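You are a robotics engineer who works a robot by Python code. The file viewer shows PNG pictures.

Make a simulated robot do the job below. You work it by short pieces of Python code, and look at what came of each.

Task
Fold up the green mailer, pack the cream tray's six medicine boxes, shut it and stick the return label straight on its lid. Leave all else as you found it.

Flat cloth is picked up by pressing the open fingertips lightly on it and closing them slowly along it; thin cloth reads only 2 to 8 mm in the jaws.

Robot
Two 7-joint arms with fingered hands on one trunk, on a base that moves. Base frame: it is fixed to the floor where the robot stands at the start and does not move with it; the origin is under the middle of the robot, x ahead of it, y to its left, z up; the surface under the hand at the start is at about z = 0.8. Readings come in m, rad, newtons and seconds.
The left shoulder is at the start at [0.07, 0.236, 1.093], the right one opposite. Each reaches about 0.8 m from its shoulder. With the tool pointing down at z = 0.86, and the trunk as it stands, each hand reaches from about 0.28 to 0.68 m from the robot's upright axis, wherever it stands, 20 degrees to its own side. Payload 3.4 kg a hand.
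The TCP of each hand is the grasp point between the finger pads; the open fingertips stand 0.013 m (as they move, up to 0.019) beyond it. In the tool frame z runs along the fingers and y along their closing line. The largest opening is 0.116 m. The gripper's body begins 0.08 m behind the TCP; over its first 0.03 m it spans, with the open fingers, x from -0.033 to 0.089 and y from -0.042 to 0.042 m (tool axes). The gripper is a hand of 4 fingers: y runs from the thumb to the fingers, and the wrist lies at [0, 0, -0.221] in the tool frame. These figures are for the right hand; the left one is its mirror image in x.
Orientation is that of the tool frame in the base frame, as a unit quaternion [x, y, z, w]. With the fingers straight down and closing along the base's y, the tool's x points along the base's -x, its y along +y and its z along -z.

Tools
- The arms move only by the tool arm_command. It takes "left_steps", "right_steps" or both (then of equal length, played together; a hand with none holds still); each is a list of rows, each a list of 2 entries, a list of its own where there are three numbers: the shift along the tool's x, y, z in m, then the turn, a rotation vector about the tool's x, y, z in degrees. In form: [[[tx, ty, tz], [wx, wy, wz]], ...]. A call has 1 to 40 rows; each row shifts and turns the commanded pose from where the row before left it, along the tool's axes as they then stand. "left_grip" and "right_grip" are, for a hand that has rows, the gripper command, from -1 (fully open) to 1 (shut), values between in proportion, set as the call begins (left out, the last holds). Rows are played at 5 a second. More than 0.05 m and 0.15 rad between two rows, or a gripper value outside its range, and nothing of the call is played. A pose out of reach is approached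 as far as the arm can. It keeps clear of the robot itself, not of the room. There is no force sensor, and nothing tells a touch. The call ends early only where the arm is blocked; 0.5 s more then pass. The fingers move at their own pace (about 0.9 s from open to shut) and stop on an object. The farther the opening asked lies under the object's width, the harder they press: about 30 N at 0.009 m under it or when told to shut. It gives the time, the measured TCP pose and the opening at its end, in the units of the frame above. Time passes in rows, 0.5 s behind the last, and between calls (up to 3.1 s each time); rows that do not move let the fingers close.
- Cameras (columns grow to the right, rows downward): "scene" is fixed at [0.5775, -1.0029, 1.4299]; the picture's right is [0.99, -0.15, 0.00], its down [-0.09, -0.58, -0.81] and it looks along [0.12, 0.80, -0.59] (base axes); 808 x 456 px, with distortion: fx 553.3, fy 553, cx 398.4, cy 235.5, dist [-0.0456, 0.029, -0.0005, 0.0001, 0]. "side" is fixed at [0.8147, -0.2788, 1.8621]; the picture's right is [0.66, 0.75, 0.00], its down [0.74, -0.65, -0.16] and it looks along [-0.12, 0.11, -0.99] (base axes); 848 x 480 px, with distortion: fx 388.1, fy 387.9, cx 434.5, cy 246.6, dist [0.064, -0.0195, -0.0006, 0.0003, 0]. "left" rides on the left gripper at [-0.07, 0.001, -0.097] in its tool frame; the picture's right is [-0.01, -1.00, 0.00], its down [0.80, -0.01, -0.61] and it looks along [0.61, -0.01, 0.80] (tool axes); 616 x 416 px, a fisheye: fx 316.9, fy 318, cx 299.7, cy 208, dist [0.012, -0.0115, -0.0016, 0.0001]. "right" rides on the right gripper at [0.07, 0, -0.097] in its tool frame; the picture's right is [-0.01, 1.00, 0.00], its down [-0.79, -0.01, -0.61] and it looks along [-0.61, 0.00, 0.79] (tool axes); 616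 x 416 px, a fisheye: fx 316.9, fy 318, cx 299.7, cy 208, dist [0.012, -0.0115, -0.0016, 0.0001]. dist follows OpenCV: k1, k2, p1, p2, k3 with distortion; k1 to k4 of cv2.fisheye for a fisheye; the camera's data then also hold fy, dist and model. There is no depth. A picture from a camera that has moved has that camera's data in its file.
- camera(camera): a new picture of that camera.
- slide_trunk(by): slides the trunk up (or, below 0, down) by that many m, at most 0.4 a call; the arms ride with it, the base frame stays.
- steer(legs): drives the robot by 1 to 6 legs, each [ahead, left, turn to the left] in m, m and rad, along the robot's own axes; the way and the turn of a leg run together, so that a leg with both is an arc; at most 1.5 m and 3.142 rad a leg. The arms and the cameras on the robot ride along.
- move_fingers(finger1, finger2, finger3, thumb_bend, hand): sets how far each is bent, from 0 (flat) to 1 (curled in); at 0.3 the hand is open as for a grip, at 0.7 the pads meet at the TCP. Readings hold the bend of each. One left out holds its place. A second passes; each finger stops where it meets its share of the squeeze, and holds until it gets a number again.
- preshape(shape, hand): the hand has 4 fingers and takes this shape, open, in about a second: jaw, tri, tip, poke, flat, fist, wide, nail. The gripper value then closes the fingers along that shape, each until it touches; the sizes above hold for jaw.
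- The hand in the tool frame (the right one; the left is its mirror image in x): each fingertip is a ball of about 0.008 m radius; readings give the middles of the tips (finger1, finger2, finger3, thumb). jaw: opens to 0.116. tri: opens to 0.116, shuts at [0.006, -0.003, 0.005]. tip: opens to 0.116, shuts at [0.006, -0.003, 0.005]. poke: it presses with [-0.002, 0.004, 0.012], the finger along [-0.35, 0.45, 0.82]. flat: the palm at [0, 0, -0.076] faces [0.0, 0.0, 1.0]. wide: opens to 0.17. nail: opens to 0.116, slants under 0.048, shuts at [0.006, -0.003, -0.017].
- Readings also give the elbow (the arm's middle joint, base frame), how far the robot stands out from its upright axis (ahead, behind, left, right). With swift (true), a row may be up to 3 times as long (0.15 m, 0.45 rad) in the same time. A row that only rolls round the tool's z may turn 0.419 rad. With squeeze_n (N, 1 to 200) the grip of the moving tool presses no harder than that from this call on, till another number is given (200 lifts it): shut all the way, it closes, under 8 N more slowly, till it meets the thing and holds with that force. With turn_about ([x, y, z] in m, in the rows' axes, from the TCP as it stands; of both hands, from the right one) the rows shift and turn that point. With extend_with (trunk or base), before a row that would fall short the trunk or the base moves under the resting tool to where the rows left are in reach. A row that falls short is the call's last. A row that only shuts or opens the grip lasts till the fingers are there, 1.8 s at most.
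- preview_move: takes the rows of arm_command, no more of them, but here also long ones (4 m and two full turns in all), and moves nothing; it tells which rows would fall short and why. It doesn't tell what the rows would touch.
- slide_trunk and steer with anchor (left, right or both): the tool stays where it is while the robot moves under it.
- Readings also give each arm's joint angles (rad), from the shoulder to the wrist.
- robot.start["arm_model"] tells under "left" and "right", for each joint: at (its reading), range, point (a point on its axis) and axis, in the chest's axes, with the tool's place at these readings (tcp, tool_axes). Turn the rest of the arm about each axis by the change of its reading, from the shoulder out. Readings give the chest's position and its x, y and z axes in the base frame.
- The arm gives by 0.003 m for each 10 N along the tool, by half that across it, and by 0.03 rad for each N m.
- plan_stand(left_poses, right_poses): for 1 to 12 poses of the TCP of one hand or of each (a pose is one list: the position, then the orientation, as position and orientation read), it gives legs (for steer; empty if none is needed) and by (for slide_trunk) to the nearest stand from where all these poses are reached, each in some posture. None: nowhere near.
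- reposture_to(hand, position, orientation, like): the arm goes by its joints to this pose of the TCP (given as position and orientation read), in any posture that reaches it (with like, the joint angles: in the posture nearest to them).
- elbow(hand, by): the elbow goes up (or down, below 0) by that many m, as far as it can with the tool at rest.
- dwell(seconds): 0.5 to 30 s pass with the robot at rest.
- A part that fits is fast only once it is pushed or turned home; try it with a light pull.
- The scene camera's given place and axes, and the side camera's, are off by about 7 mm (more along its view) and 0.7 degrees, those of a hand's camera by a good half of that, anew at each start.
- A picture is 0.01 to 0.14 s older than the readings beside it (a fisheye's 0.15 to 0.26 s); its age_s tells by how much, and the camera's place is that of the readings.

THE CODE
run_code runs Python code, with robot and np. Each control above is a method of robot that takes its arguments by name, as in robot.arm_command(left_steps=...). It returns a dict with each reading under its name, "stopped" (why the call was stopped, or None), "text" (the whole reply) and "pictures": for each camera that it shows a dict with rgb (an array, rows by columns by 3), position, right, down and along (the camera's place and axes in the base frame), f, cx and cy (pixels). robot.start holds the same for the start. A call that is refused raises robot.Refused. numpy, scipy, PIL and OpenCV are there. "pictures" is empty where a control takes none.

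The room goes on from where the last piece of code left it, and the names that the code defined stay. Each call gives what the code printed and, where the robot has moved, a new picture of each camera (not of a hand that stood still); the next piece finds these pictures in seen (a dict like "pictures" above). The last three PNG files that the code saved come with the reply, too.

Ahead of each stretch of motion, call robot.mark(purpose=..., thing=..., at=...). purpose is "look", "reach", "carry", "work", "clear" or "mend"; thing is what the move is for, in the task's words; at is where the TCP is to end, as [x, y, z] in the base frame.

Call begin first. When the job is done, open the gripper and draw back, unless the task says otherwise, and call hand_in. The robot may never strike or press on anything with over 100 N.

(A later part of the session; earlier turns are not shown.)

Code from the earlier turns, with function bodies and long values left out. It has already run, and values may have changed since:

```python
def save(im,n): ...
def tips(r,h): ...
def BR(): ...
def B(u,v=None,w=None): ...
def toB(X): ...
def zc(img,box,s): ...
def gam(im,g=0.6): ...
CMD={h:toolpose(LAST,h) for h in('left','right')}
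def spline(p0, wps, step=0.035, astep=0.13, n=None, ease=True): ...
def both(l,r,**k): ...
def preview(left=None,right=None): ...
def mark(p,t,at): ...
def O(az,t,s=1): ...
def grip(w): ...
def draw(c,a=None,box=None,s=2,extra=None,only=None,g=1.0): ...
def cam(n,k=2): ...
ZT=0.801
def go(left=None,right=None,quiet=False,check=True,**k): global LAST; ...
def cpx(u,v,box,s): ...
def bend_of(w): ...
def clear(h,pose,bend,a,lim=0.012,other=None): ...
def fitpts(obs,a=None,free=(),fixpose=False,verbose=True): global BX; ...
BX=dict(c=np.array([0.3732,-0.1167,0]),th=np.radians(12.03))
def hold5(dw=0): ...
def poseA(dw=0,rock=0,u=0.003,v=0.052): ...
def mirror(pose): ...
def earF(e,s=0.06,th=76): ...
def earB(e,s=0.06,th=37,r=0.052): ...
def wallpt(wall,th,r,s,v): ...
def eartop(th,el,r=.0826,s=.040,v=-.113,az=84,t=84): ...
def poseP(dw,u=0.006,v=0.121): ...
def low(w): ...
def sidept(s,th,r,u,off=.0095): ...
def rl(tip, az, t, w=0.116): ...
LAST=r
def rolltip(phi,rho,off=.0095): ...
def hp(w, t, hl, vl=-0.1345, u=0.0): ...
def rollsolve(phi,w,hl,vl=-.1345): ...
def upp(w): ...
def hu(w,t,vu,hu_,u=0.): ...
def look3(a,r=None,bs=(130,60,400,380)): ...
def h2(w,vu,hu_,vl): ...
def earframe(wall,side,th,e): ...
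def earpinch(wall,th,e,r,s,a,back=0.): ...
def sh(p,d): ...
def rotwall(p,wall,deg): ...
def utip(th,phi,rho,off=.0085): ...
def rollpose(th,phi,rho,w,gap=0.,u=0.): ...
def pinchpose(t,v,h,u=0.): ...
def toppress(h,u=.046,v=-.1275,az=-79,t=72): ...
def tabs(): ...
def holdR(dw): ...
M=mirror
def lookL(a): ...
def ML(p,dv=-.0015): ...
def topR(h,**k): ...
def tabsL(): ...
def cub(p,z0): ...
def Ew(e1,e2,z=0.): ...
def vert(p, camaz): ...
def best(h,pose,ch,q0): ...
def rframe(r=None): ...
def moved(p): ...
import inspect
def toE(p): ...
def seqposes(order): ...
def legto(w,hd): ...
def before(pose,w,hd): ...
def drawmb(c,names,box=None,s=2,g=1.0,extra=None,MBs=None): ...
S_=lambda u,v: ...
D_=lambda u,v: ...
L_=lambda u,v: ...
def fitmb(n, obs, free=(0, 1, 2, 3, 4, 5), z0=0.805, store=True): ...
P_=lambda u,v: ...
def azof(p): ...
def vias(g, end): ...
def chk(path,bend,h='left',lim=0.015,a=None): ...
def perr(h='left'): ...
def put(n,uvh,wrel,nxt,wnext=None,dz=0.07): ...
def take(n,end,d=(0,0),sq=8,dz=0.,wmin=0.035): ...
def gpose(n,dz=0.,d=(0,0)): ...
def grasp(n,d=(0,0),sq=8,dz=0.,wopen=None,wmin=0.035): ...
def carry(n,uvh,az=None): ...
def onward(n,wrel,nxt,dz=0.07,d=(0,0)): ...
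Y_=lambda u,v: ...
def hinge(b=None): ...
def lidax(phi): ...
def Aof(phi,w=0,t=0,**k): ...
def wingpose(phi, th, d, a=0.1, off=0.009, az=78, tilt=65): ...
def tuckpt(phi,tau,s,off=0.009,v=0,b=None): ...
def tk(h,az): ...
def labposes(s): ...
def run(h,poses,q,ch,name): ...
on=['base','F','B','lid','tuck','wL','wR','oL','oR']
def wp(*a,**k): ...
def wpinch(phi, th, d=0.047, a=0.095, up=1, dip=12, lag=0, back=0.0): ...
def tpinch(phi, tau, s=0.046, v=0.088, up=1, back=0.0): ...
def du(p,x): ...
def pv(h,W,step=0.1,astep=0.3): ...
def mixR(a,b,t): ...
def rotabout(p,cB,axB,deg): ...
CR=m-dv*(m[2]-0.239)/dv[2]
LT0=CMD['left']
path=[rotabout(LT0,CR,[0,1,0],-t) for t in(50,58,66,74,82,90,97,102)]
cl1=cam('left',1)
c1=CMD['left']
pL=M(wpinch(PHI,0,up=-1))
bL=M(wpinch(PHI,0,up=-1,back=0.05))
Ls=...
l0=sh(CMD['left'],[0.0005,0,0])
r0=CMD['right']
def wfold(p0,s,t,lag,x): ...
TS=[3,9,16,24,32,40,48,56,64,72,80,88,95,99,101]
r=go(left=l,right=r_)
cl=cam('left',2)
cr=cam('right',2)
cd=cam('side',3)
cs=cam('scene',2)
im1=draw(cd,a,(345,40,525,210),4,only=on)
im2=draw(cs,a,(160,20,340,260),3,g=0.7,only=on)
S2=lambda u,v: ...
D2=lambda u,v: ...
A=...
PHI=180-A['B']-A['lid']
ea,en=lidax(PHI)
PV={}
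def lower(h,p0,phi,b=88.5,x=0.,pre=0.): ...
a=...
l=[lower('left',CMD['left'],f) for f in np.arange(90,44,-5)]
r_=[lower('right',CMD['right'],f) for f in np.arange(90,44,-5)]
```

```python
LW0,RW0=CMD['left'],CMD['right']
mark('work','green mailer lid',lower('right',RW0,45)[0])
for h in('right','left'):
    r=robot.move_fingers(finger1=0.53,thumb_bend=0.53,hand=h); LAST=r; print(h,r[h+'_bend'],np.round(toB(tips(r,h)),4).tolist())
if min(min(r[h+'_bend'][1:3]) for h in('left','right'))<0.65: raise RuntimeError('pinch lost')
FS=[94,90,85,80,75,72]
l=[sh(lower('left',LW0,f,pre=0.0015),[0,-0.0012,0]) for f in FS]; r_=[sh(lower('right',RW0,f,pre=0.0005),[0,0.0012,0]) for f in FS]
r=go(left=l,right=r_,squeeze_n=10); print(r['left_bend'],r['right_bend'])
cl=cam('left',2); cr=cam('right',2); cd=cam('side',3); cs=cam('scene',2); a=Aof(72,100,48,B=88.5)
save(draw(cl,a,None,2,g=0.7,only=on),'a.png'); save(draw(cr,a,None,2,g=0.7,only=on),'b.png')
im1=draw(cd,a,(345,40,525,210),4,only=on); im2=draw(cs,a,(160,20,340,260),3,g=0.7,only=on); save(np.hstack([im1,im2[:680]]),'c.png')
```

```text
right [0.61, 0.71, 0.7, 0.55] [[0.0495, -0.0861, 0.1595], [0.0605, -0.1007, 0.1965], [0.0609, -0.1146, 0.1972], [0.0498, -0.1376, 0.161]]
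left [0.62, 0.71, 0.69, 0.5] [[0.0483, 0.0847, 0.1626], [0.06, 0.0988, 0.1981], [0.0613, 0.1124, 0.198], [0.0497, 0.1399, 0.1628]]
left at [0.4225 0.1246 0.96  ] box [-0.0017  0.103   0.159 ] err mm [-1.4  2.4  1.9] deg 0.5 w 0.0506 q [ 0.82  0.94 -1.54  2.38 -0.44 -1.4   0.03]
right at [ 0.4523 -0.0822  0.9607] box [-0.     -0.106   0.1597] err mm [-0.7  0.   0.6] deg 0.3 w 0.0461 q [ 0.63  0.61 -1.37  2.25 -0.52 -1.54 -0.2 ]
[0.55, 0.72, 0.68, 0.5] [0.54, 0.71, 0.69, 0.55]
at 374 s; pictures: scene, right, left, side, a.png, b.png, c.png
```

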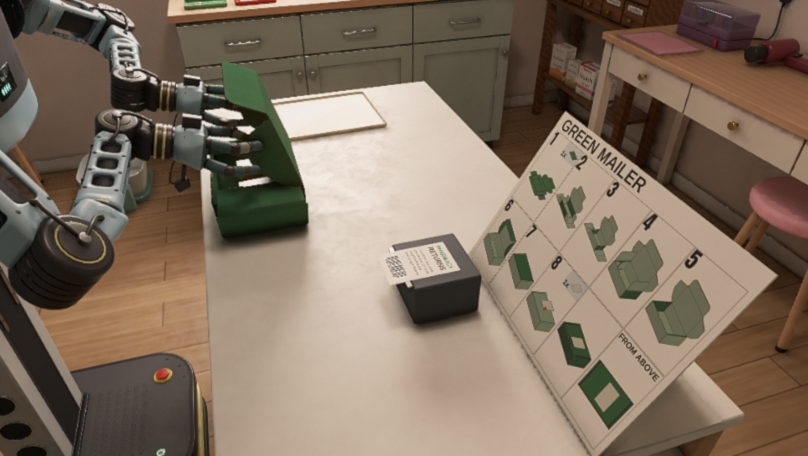

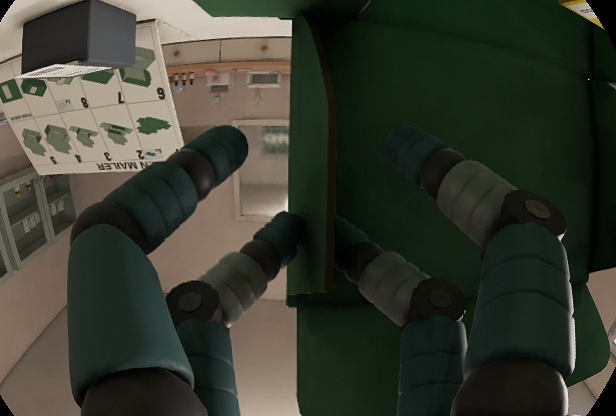

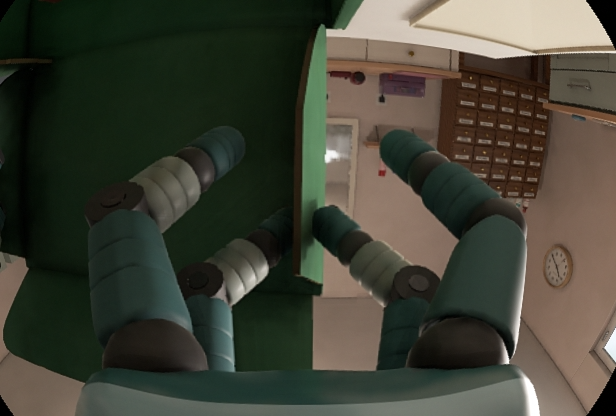

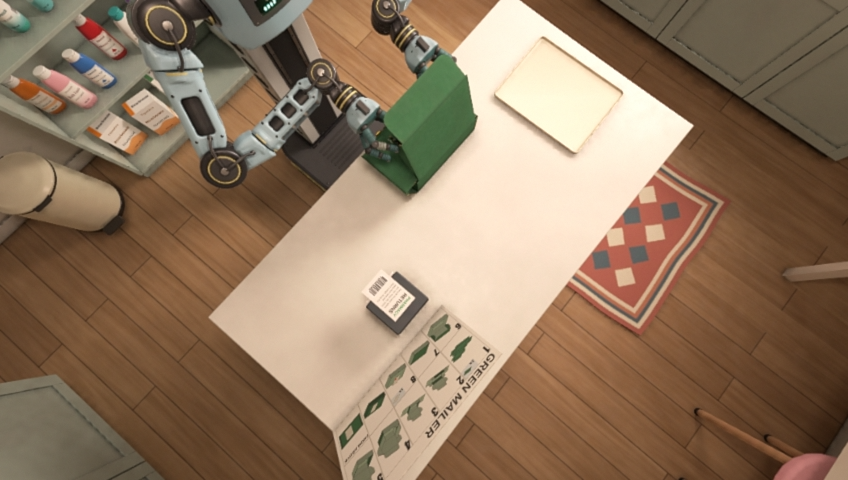

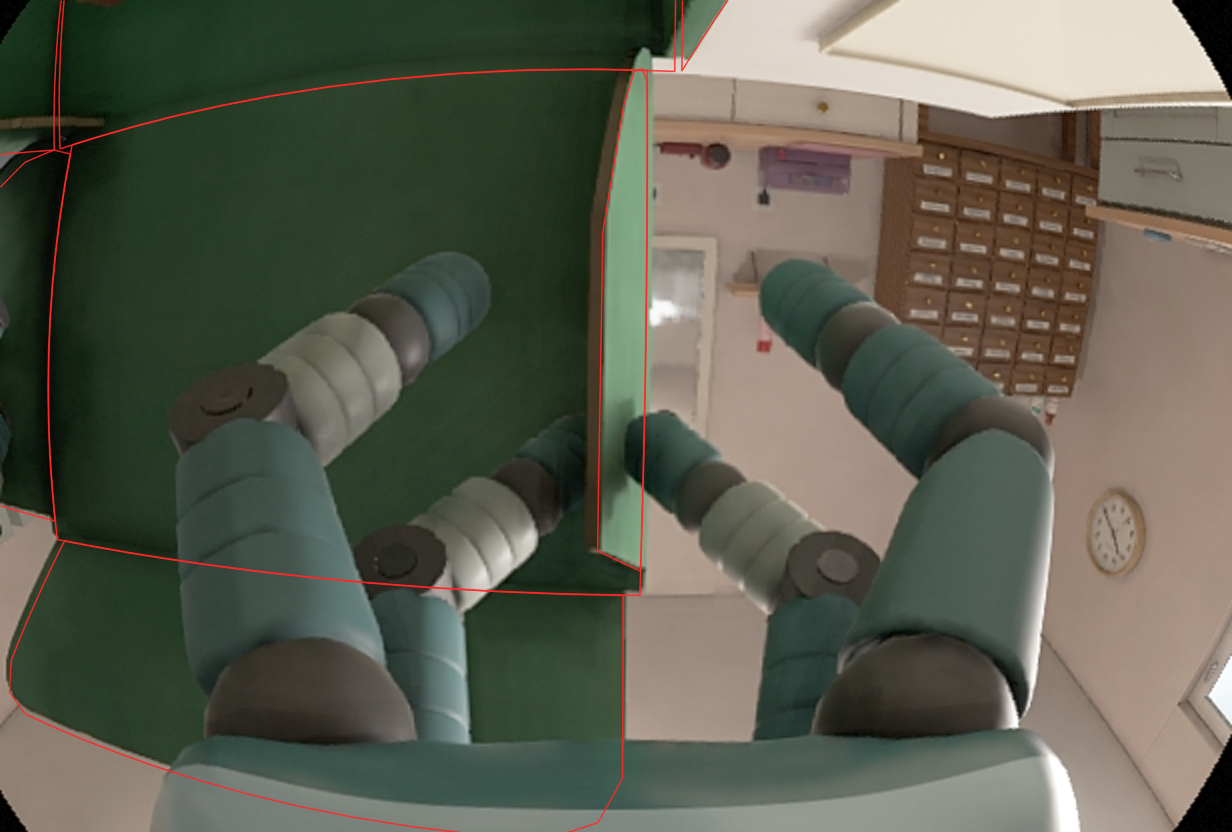

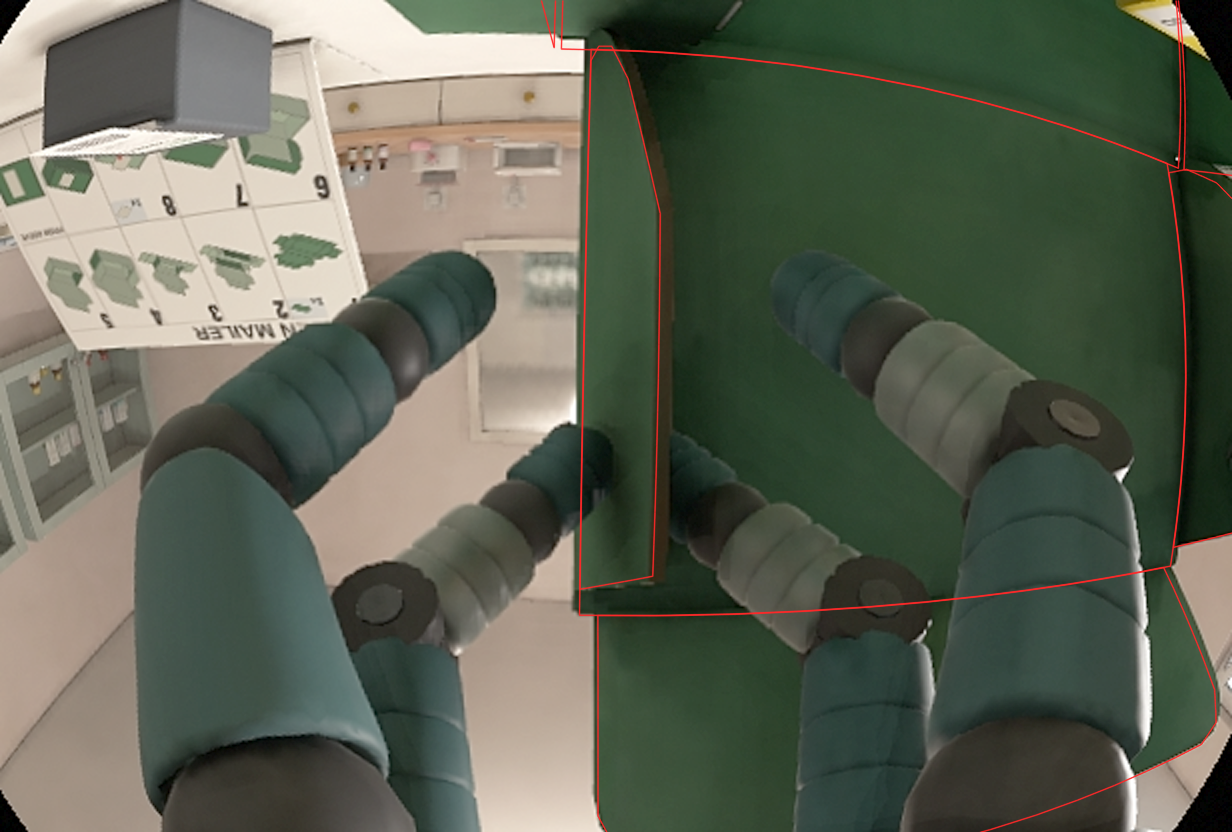

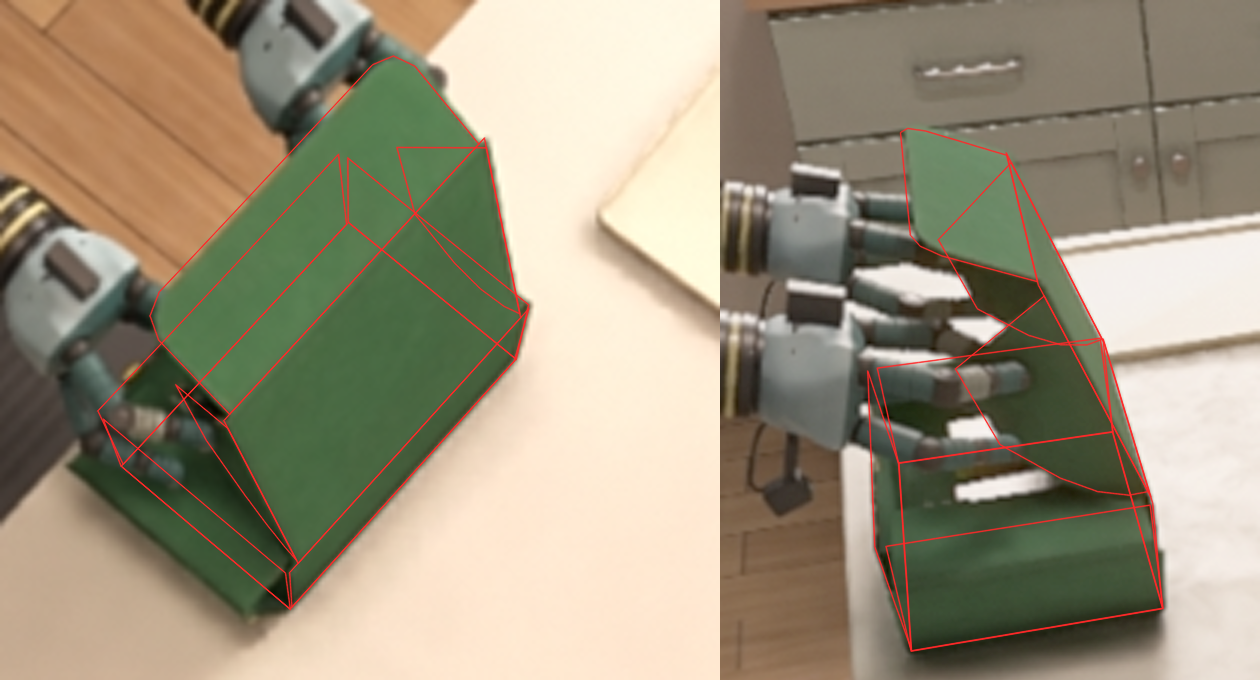

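```python
cs=cam('scene',4); cd=cam('side',4)
save(gam(zc(cs['rgb'],(190,130,330,250),8),0.6),'a.png'); save(gam(zc(cd['rgb'],(350,100,450,210),9),0.7),'b.png')
save(np.vstack([gam(zc(cl['rgb'],(0,0,400,110),3),0.5),gam(zc(cr['rgb'],(170,0,570,90),3),0.5)]),'c.png')
```

```text
at 374 s; pictures: a.png, b.png, c.png
```

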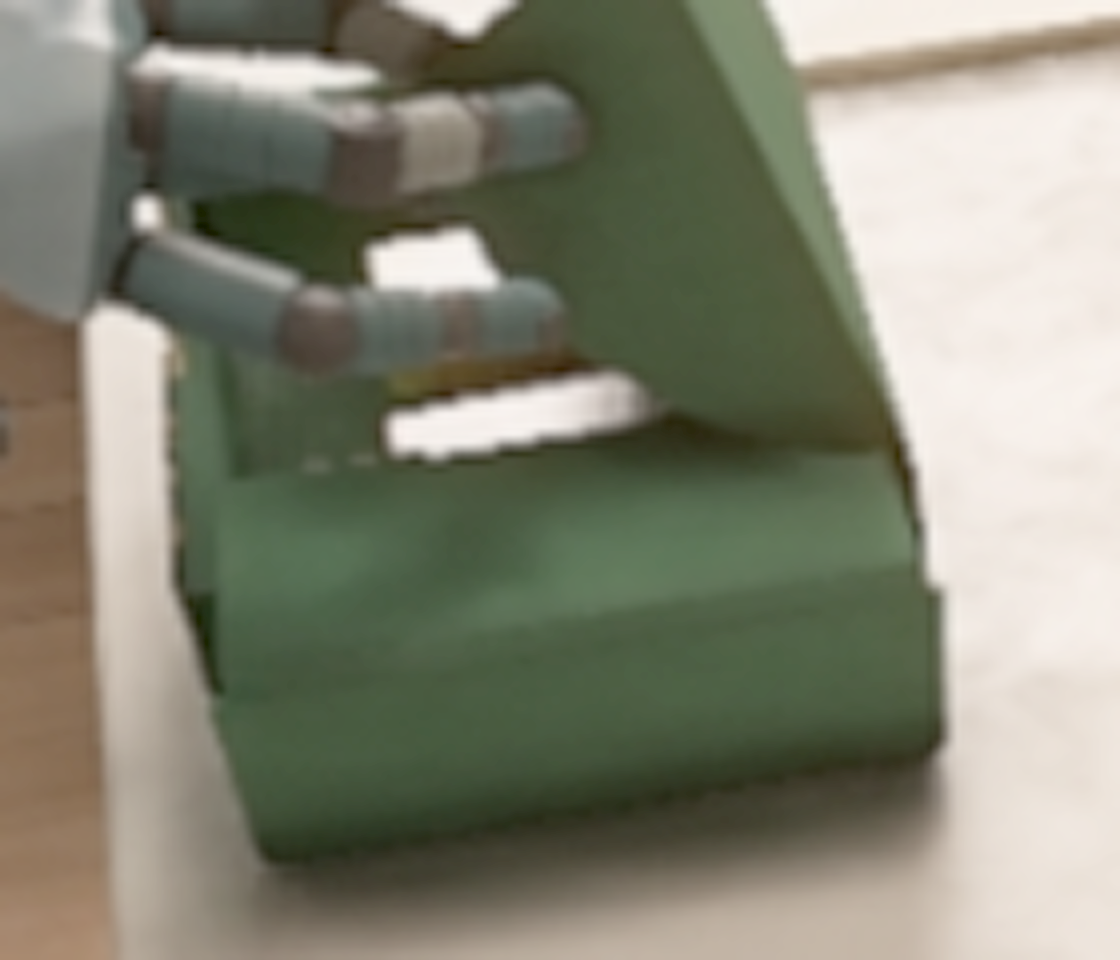

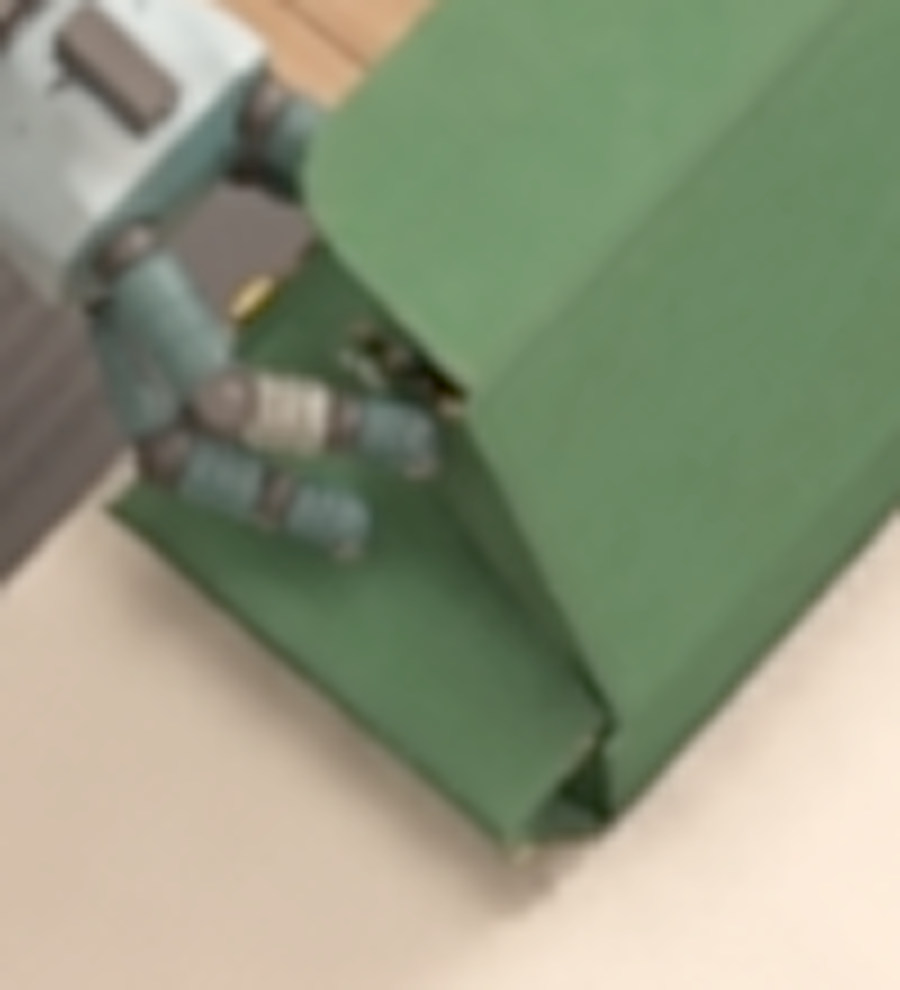

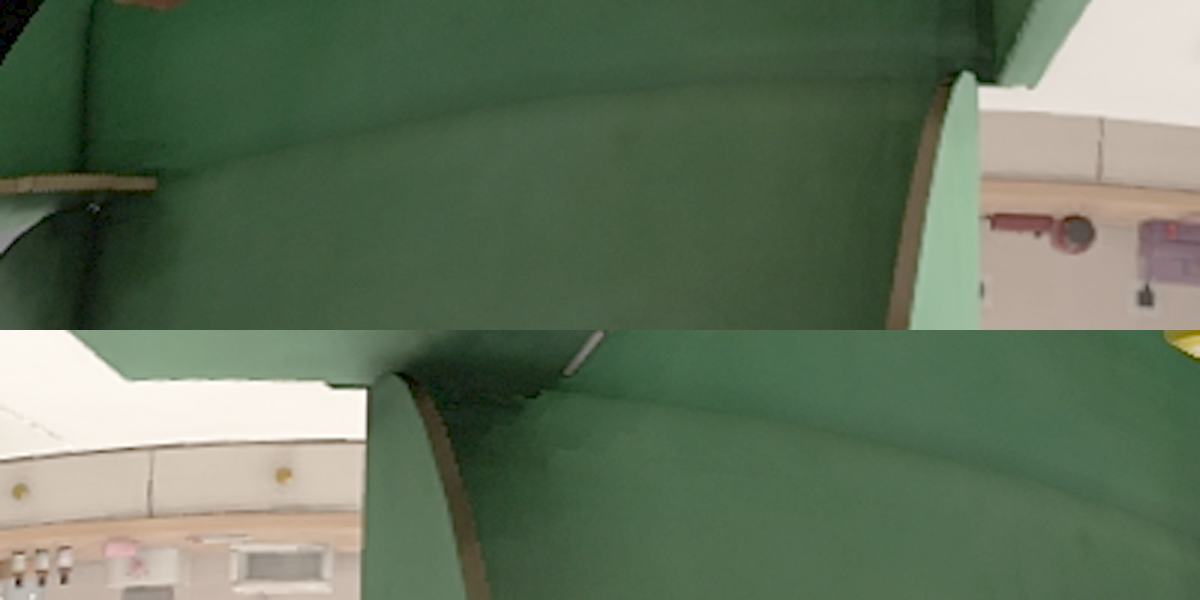

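```python
print(LAST['text'])
S3=lambda u,v:np.ravel(cpx(u,v,(190,130),8)); D3=lambda u,v:np.ravel(cpx(u,v,(350,100),9))
a=Aof(72,100,48,B=89.5); a.update(oR=62,iR=112)
a=fitpts([(cs,S3(268,862),'oR',0),(cs,S3(944,742),'oR',3),(cs,S3(213,705),'oR',1),(cs,S3(943,588),'oR',2),(cd,D3(105,510),'oR',1),(cd,D3(518,862),'oR',2),(cd,D3(610,828),'oR',3),(cs,S3(226,482),'iR',1),(cd,D3(470,400),'lid',1),(cl,L_(640,594),'lid',2),(cl,L_(58,540),'lid',1),(cr,L_(577,612),'lid',1),(cl,L_(648,60),'lid',3),(cr,L_(585,42),'lid',0)],a,free=('oR','iR','B','lid'))
on2=on+['iR','iL','eFR','eBR']
im1=draw(cd,a,(345,40,525,210),4,only=on2); im2=draw(cs,a,(160,20,340,260),3,g=0.7,only=on2); save(np.hstack([im1,im2[:680]]),'c.png')
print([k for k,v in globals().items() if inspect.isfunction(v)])
```

```text
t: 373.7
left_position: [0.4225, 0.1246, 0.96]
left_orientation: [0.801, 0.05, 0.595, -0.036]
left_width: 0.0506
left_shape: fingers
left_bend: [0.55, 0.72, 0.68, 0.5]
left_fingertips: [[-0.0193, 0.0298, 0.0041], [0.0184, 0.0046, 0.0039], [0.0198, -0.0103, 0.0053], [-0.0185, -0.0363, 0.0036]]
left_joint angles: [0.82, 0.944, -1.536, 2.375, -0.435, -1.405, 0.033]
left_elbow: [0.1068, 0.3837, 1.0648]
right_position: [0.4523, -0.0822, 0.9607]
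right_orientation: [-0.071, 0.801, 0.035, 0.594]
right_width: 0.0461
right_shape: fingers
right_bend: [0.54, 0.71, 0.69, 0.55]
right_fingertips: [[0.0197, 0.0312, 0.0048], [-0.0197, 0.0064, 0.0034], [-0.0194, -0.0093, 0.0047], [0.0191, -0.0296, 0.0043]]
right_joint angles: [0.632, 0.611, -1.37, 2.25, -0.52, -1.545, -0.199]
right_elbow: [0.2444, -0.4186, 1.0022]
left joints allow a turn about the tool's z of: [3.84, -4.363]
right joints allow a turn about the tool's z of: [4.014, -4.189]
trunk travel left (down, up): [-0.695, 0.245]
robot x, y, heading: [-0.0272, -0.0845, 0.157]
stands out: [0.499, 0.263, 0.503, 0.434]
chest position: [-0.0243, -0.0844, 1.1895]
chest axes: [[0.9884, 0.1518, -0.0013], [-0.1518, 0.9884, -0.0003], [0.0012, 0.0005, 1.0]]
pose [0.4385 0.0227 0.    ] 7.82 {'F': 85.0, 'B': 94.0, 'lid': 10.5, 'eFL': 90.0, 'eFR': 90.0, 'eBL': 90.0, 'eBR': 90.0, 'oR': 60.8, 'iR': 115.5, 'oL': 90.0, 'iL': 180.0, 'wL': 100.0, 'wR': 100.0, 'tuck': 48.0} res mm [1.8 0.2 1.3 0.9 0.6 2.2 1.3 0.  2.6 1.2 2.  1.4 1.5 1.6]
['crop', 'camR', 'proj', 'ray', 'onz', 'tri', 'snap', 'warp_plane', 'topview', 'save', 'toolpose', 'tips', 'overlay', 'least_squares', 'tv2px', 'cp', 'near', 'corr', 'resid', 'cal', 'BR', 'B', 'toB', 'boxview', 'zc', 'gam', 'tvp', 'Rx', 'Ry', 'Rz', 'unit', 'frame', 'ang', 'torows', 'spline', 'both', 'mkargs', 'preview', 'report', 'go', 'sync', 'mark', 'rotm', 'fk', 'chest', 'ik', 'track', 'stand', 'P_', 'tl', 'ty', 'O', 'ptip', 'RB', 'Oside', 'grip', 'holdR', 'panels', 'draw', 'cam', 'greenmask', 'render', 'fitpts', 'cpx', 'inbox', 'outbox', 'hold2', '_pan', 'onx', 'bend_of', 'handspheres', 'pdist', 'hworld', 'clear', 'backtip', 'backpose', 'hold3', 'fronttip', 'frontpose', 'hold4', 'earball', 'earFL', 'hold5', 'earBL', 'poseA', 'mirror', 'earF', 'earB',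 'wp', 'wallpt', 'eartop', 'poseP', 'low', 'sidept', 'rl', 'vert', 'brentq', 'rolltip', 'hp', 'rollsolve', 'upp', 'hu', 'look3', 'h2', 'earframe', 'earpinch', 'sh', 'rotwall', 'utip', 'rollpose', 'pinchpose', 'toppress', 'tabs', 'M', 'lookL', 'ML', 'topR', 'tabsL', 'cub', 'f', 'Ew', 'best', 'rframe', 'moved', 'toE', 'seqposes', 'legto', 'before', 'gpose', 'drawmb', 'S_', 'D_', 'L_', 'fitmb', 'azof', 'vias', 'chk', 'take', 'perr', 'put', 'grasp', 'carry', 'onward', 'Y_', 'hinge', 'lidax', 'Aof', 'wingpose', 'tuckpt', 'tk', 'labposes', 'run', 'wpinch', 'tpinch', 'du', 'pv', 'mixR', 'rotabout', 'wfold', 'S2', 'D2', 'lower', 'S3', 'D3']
at 374 s; pictures: c.png
```

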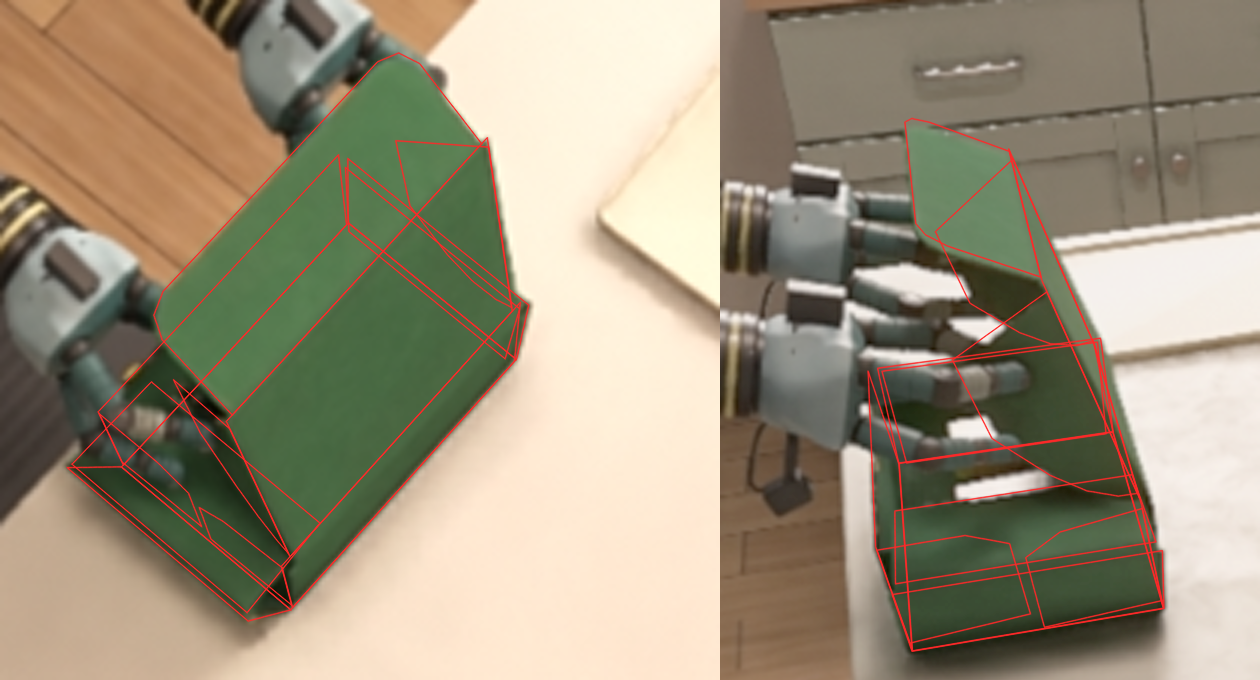

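```python
A=dict(a); A.update(B=93,lid=11.5); ph0=180-A['B']-A['lid']; e1,e2=lidax(ph0)
def raise_(h,phi,b):
    T=toB(tips(LAST,h)); m=(T[1]+T[2])/2; a_=(m-hinge())@e1; d_=(m-hinge())@e2; f1,f2=lidax(phi); dd=hinge(b)+a_*f1+d_*f2-m; dd[1]=0; return sh(CMD[h],dd)
SQ=[(77,91.5),(81,89.5),(85,88),(88,87),(89,86.5)]
l=[raise_('left',*q) for q in SQ]; r_=[raise_('right',*q) for q in SQ]; print(np.round(toB(r_[-1][0]),4))
mark('mend','green mailer lid',r_[-1][0]); r=go(left=l,right=r_)
A.update(B=85,lid=6,wL=48,wR=48)
c0,c1=CMD['right'],CMD['left']
Rt=(B(-0.045,-0.215,0.175),mixR(c0[1],O(90,80,1),0.35)); Lt=(B(-0.06,0.07,0.17),mixR(c1[1],vert([0,0,0],np.degrees(BX['th'])+180)[1],0.6))
l,r_=both([sh(c1,[-0.045,0.002,0.008]),Lt],[sh(c0,[-0.045,-0.008,0.008]),Rt],step=0.035); l=[c1]+l; r_=[c0]+r_
chk(l,0.32,'left',0.006); chk(r_,0.32,'right',0.006); print(clear('left',l[0],0.32,A,0,other=('right',r_[0],0.32)))
mark('clear','green mailer lid wings',Lt[0]); r=go(left=l,right=r_,left_grip=grip(0.11),right_grip=grip(0.11),squeeze_n=200)
cl=cam('left',2); cr=cam('right',2); cd=cam('side',4); cs=cam('scene',4)
save(draw(cl,A,None,2,g=0.6,only=on2),'a.png'); save(draw(cr,A,None,2,g=0.6,only=on2),'b.png')
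im1=draw(cd,None,(355,50,515,210),5,g=0.7); im2=draw(cs,None,(180,90,340,250),5,g=0.7); save(np.hstack([im1,im2]),'c.png')
```

```text
[ 0.0334 -0.1058  0.1721]
left at [0.4546 0.1283 0.9724] box [0.0304 0.1024 0.1714] err mm [-2.   1.7  1. ] deg 0.5 w 0.0506 q [ 0.91  0.92 -1.5   2.31 -0.32 -1.36  0.01]
right at [ 0.4857 -0.0779  0.9736] box [ 0.0331 -0.1061  0.1726] err mm [-0.3 -0.3  0.5] deg 0.3 w 0.0461 q [ 0.7   0.6  -1.31  2.19 -0.42 -1.5  -0.22]
0 [0.032 0.101 0.17 ] wL~f3.2 -6; wL~f4.tip -4
1 [0.011 0.102 0.175] wL~f3.tip 5
rows 10 forearm clearance 0.133
0 [ 0.033 -0.106  0.172] wR~f3.2 -3; wR~f4.tip 2
1 [ 0.015 -0.107  0.176] wR~f3.tip 5
rows 10 forearm clearance 0.135
wL~f3.2 -6; wL~f4.tip -4
left hand would fall short: row 4, 5, 6 (row 4: joint 4 at its end (1 is at the shoulder); short by 0.003 m and 0.017 rad; another posture of the arm reaches the last pose; with extend_with the robot looks for a place from which the rows are in reach)
right hand would fall short: row 6, 7, 8, 9, 10 (row 6: joint 4 at its end (1 is at the shoulder); short by 0.013 m and 0.087 rad; the last pose is in reach with the trunk moved by 0.05 m; with extend_with the robot looks for a place from which the rows are in reach)
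left fingertips at the last pose, as now bent (base frame): [[0.359, 0.052, 0.958], [0.389, 0.081, 0.976], [0.387, 0.097, 0.975], [0.351, 0.118, 0.957]]
right fingertips at the last pose, as now bent (base frame): [[0.404, -0.166, 0.972], [0.436, -0.191, 0.99], [0.443, -0.204, 0.982], [0.424, -0.217, 0.946]]
Traceback (most recent call last):
  File "code150", line 12, in <module>
    mark('clear','green mailer lid wings',Lt[0]); r=go(left=l,right=r_,left_grip=grip(0.11),right_grip=grip(0.11),squeeze_n=200)
                                                    ~~^^^^^^^^^^^^^^^^^^^^^^^^^^^^^^^^^^^^^^^^^^^^^^^^^^^^^^^^^^^^^^^^^^^^^^^^^^
  File "code20", line 12, in go
    if 'every row is in reach' not in t: print(t); raise RuntimeError('not in reach; nothing played')
                                                   ^^^^^^^^^^^^^^^^^^^^^^^^^^^^^^^^^^^^^^^^^^^^^^^^^^
RuntimeError: not in reach; nothing played
at 375 s; pictures: scene, right, left, side
```

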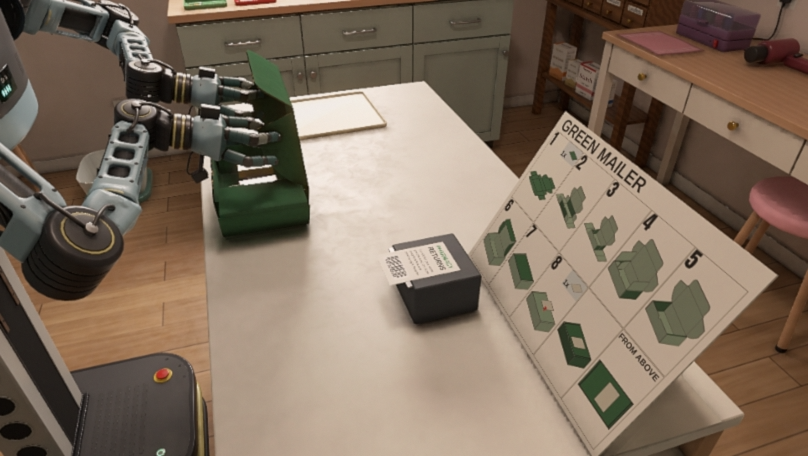

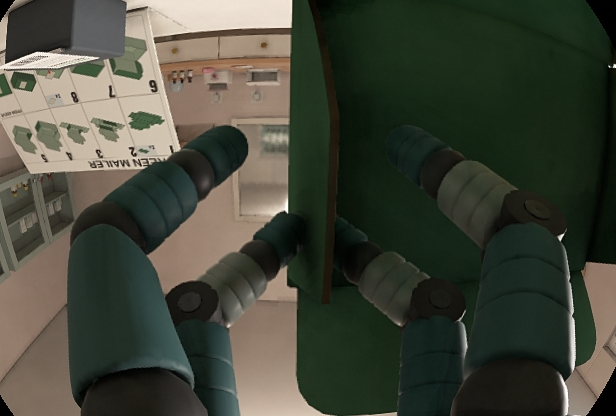

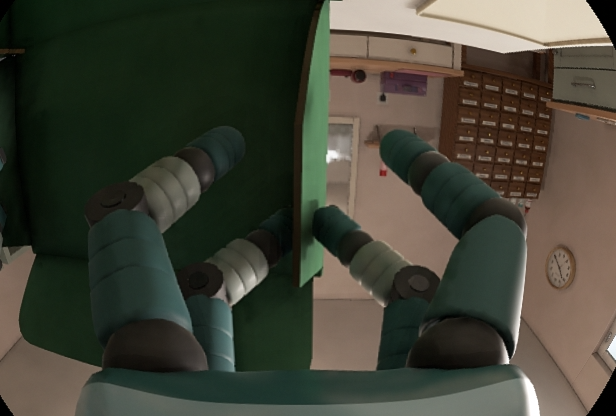

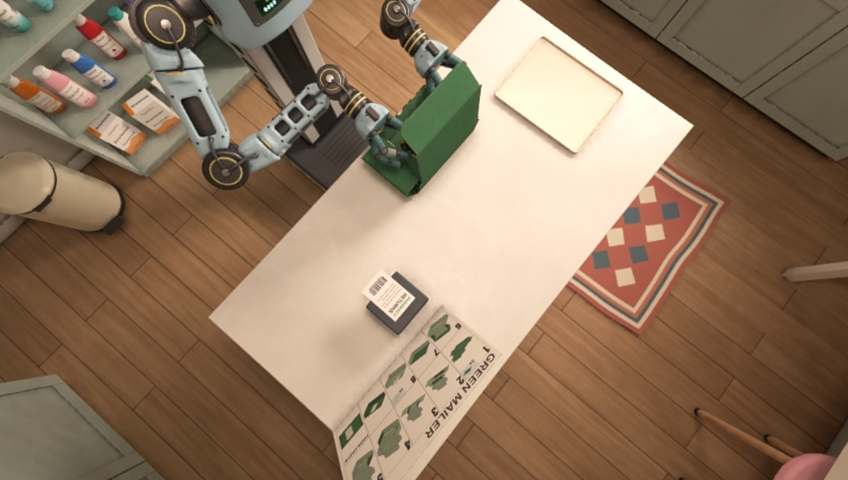

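```python
cs=cam('scene',6); cd=cam('side',6)
EXP={'blue':(-0.001,-0.049,90,0.003),'teal':(-0.001,-0.0494,90,0.016),'red':(-0.001,-0.049,0,0.0306),'orange':(0,0.050,90,0.003),'purple':(-0.001,0.049,90,0.021),'yellow':(0,0.051,0,0.033)}
DIM={'blue':(0.084,0.053,0.013),'teal':(0.080,0.0496,0.0146),'red':(0.074,0.044,0.0174),'orange':(0.0826,0.051,0.018),'purple':(0.081,0.045,0.012),'yellow':(0.0725,0.0496,0.016)}
def inbx(E): return {n:np.r_[B(u,v,0)[:2],np.degrees(BX['th'])+yw,DIM[n],ZT+h] for n,(u,v,yw,h) in E.items()}
save(np.hstack([drawmb(cs,['red','yellow'],(205,140,315,235),6,0.7,MBs=inbx(EXP)),gam(zc(cs['rgb'],(205,140,315,235),6),0.7)]),'a.png')
save(gam(zc(cd['rgb'],(355,70,475,200),7),0.6),'b.png')
```

```text
at 375 s; pictures: a.png, b.png
```

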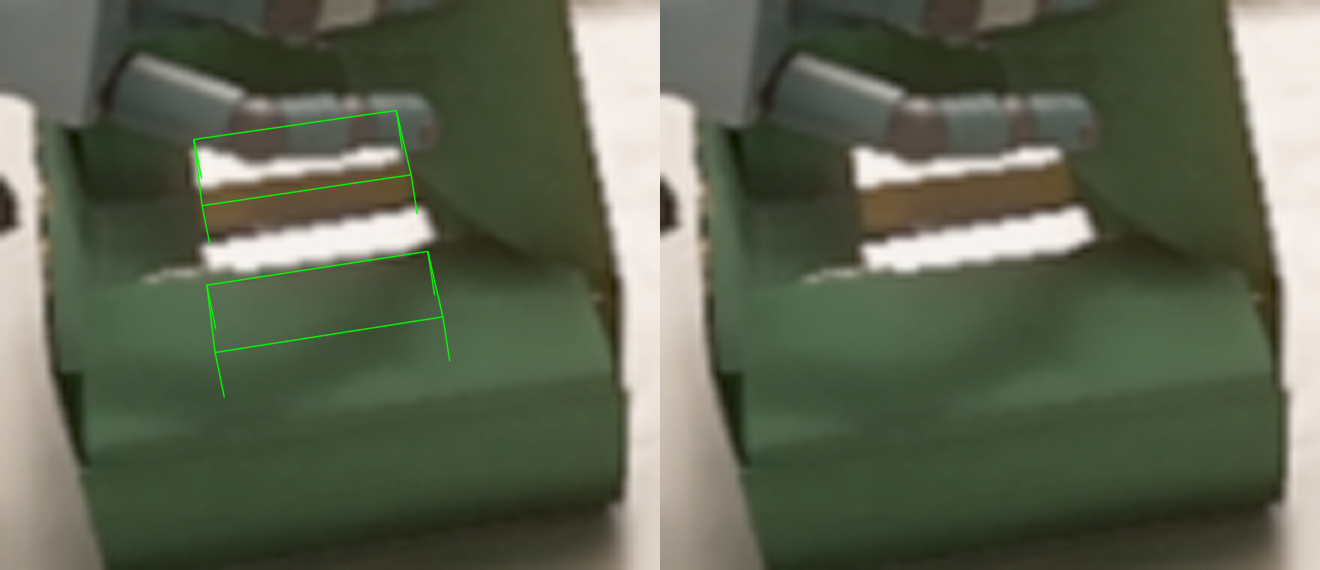

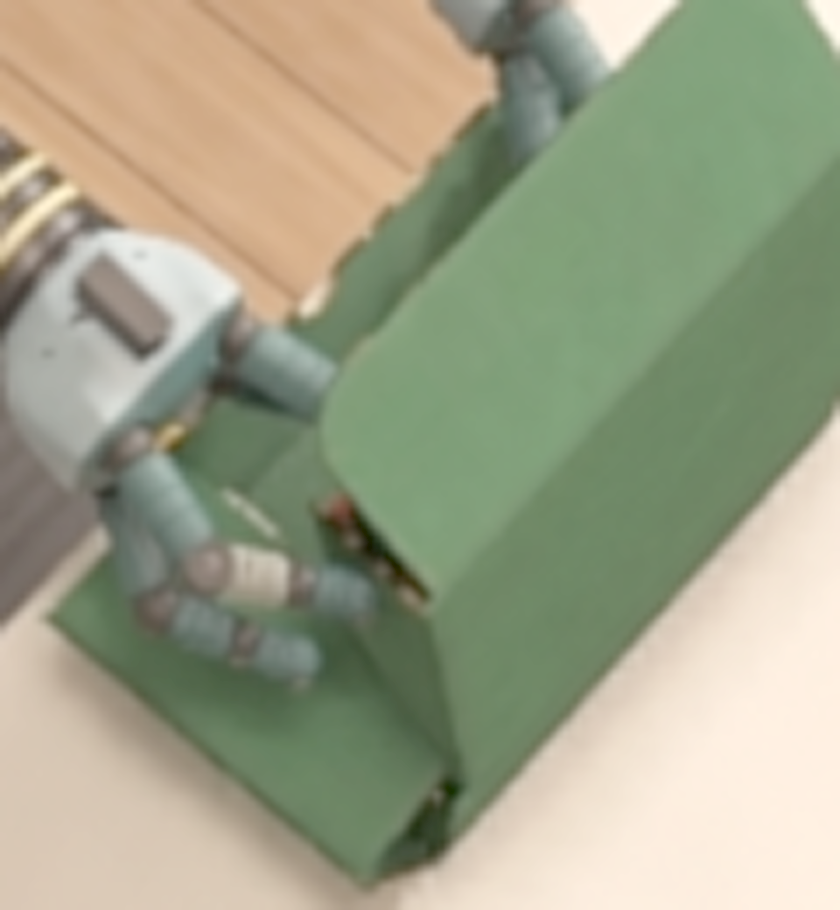

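```python
c0,c1=CMD['right'],CMD['left']
RR=O(88,80,1); LR=O(-75,35,1)
Rs=[(sh(c0,[-0.032,-0.008,0.004])[0],mixR(c0[1],RR,0.14)),(B(-0.04,-0.15,0.175),mixR(c0[1],RR,0.5)),(B(-0.045,-0.20,0.155),RR)]
Ls=[(sh(c1,[-0.032,0.0,0.004])[0],mixR(c1[1],LR,0.18)),(B(-0.035,0.07,0.17),mixR(c1[1],LR,0.6)),(B(-0.03,0.02,0.15),LR)]
l,r_=both(Ls,Rs,step=0.03); l=[c1]+l; r_=[c0]+r_
chk(l,0.32,'left',0.006); chk(r_,0.32,'right',0.006); print([clear('left',a_,0.32,A,-1,other=('right',b_,0.32)) for a_,b_ in zip(l,r_)])
preview(l,r_)
```

```text
0 [0.032 0.101 0.17 ] wL~f3.2 -6; wL~f4.tip -4
1 [0.025 0.101 0.172] wL~f3.2 -4; wL~f3.tip -3
2 [0.011 0.102 0.174] wL~f3.tip 2
rows 17 forearm clearance 0.070
0 [ 0.033 -0.106  0.172] wR~f3.2 -3; wR~f4.tip 2
1 [ 0.024 -0.108  0.174] wR~f3.2 1; wR~f3.tip 3
rows 17 forearm clearance 0.135
['', '', '', '', '', '', '', '', '', '', '', '', '', '', '', '', '']
every row is in reach
left fingertips at the last pose, as now bent (base frame): [[0.399, 0.006, 0.964], [0.426, 0.04, 0.95], [0.421, 0.052, 0.94], [0.378, 0.056, 0.926]]
right fingertips at the last pose, as now bent (base frame): [[0.402, -0.173, 0.985], [0.44, -0.175, 0.96], [0.44, -0.176, 0.944], [0.403, -0.184, 0.925]]
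at 375 s; pictures: scene, side
```

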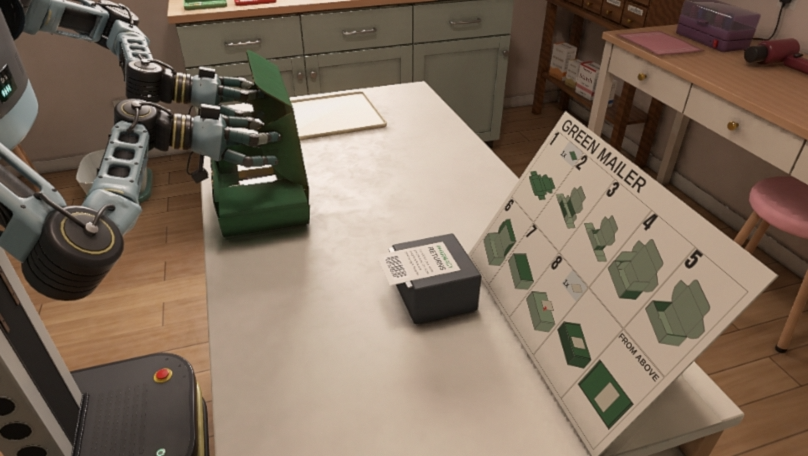

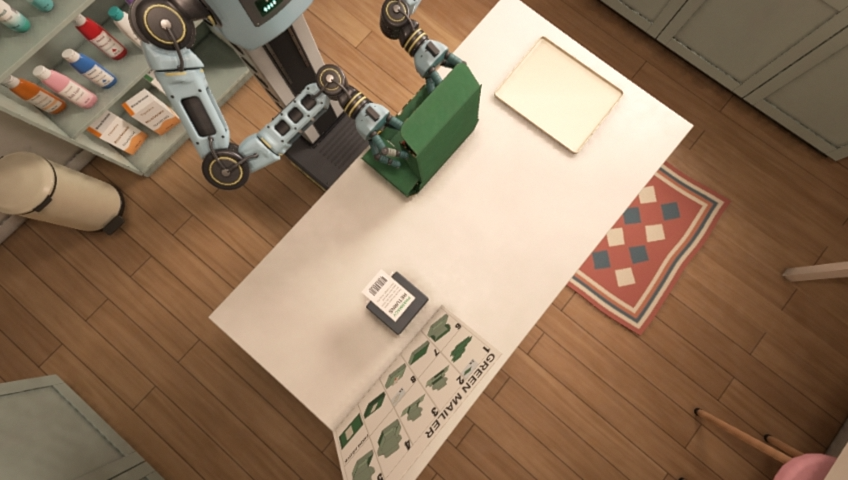

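```python
Rs=[sh(c0,[-0.005,-0.009,0]),(sh(c0,[-0.032,-0.014,0.004])[0],mixR(c0[1],RR,0.14)),(B(-0.04,-0.15,0.175),mixR(c0[1],RR,0.5)),(B(-0.045,-0.20,0.155),RR)]
Ls=[sh(c1,[-0.005,0.010,0]),(sh(c1,[-0.032,0.008,0.004])[0],mixR(c1[1],LR,0.18)),(B(-0.035,0.07,0.17),mixR(c1[1],LR,0.6)),(B(-0.03,0.02,0.15),LR)]
l,r_=both(Ls,Rs,step=0.03); l=[c1]+l; r_=[c0]+r_
mark('mend','green mailer right side wall',Rs[-1][0]); r=go(left=l,right=r_,left_grip=grip(0.11),right_grip=grip(0.11),squeeze_n=200)
cl=cam('left',2); cr=cam('right',2); cd=cam('side',4); cs=cam('scene',4)
save(draw(cl,A,None,2,g=0.6,only=on2),'a.png'); save(draw(cr,A,None,2,g=0.6,only=on2),'b.png')
im1=draw(cd,A,(355,50,515,210),5,g=0.7,only=on2); im2=draw(cs,A,(180,90,340,250),5,g=0.7,only=on2); save(np.hstack([im1,im2]),'c.png')
```

```text
left at [0.4065 0.0385 0.9489] box [-0.0295  0.02    0.1479] err mm [ 0.5  0.  -2.1] deg 0.1 w 0.1097 q [ 1.05  0.88 -1.17  2.04  1.43 -1.11 -0.28]
right at [ 0.421  -0.1825  0.9548] box [-0.0452 -0.2009  0.1538] err mm [-0.2 -0.9 -1.2] deg 0.2 w 0.1107 q [ 0.54  1.2  -0.93  1.72  2.73 -1.04 -1.82]
at 381 s; pictures: scene, right, left, side, a.png, b.png, c.png
```

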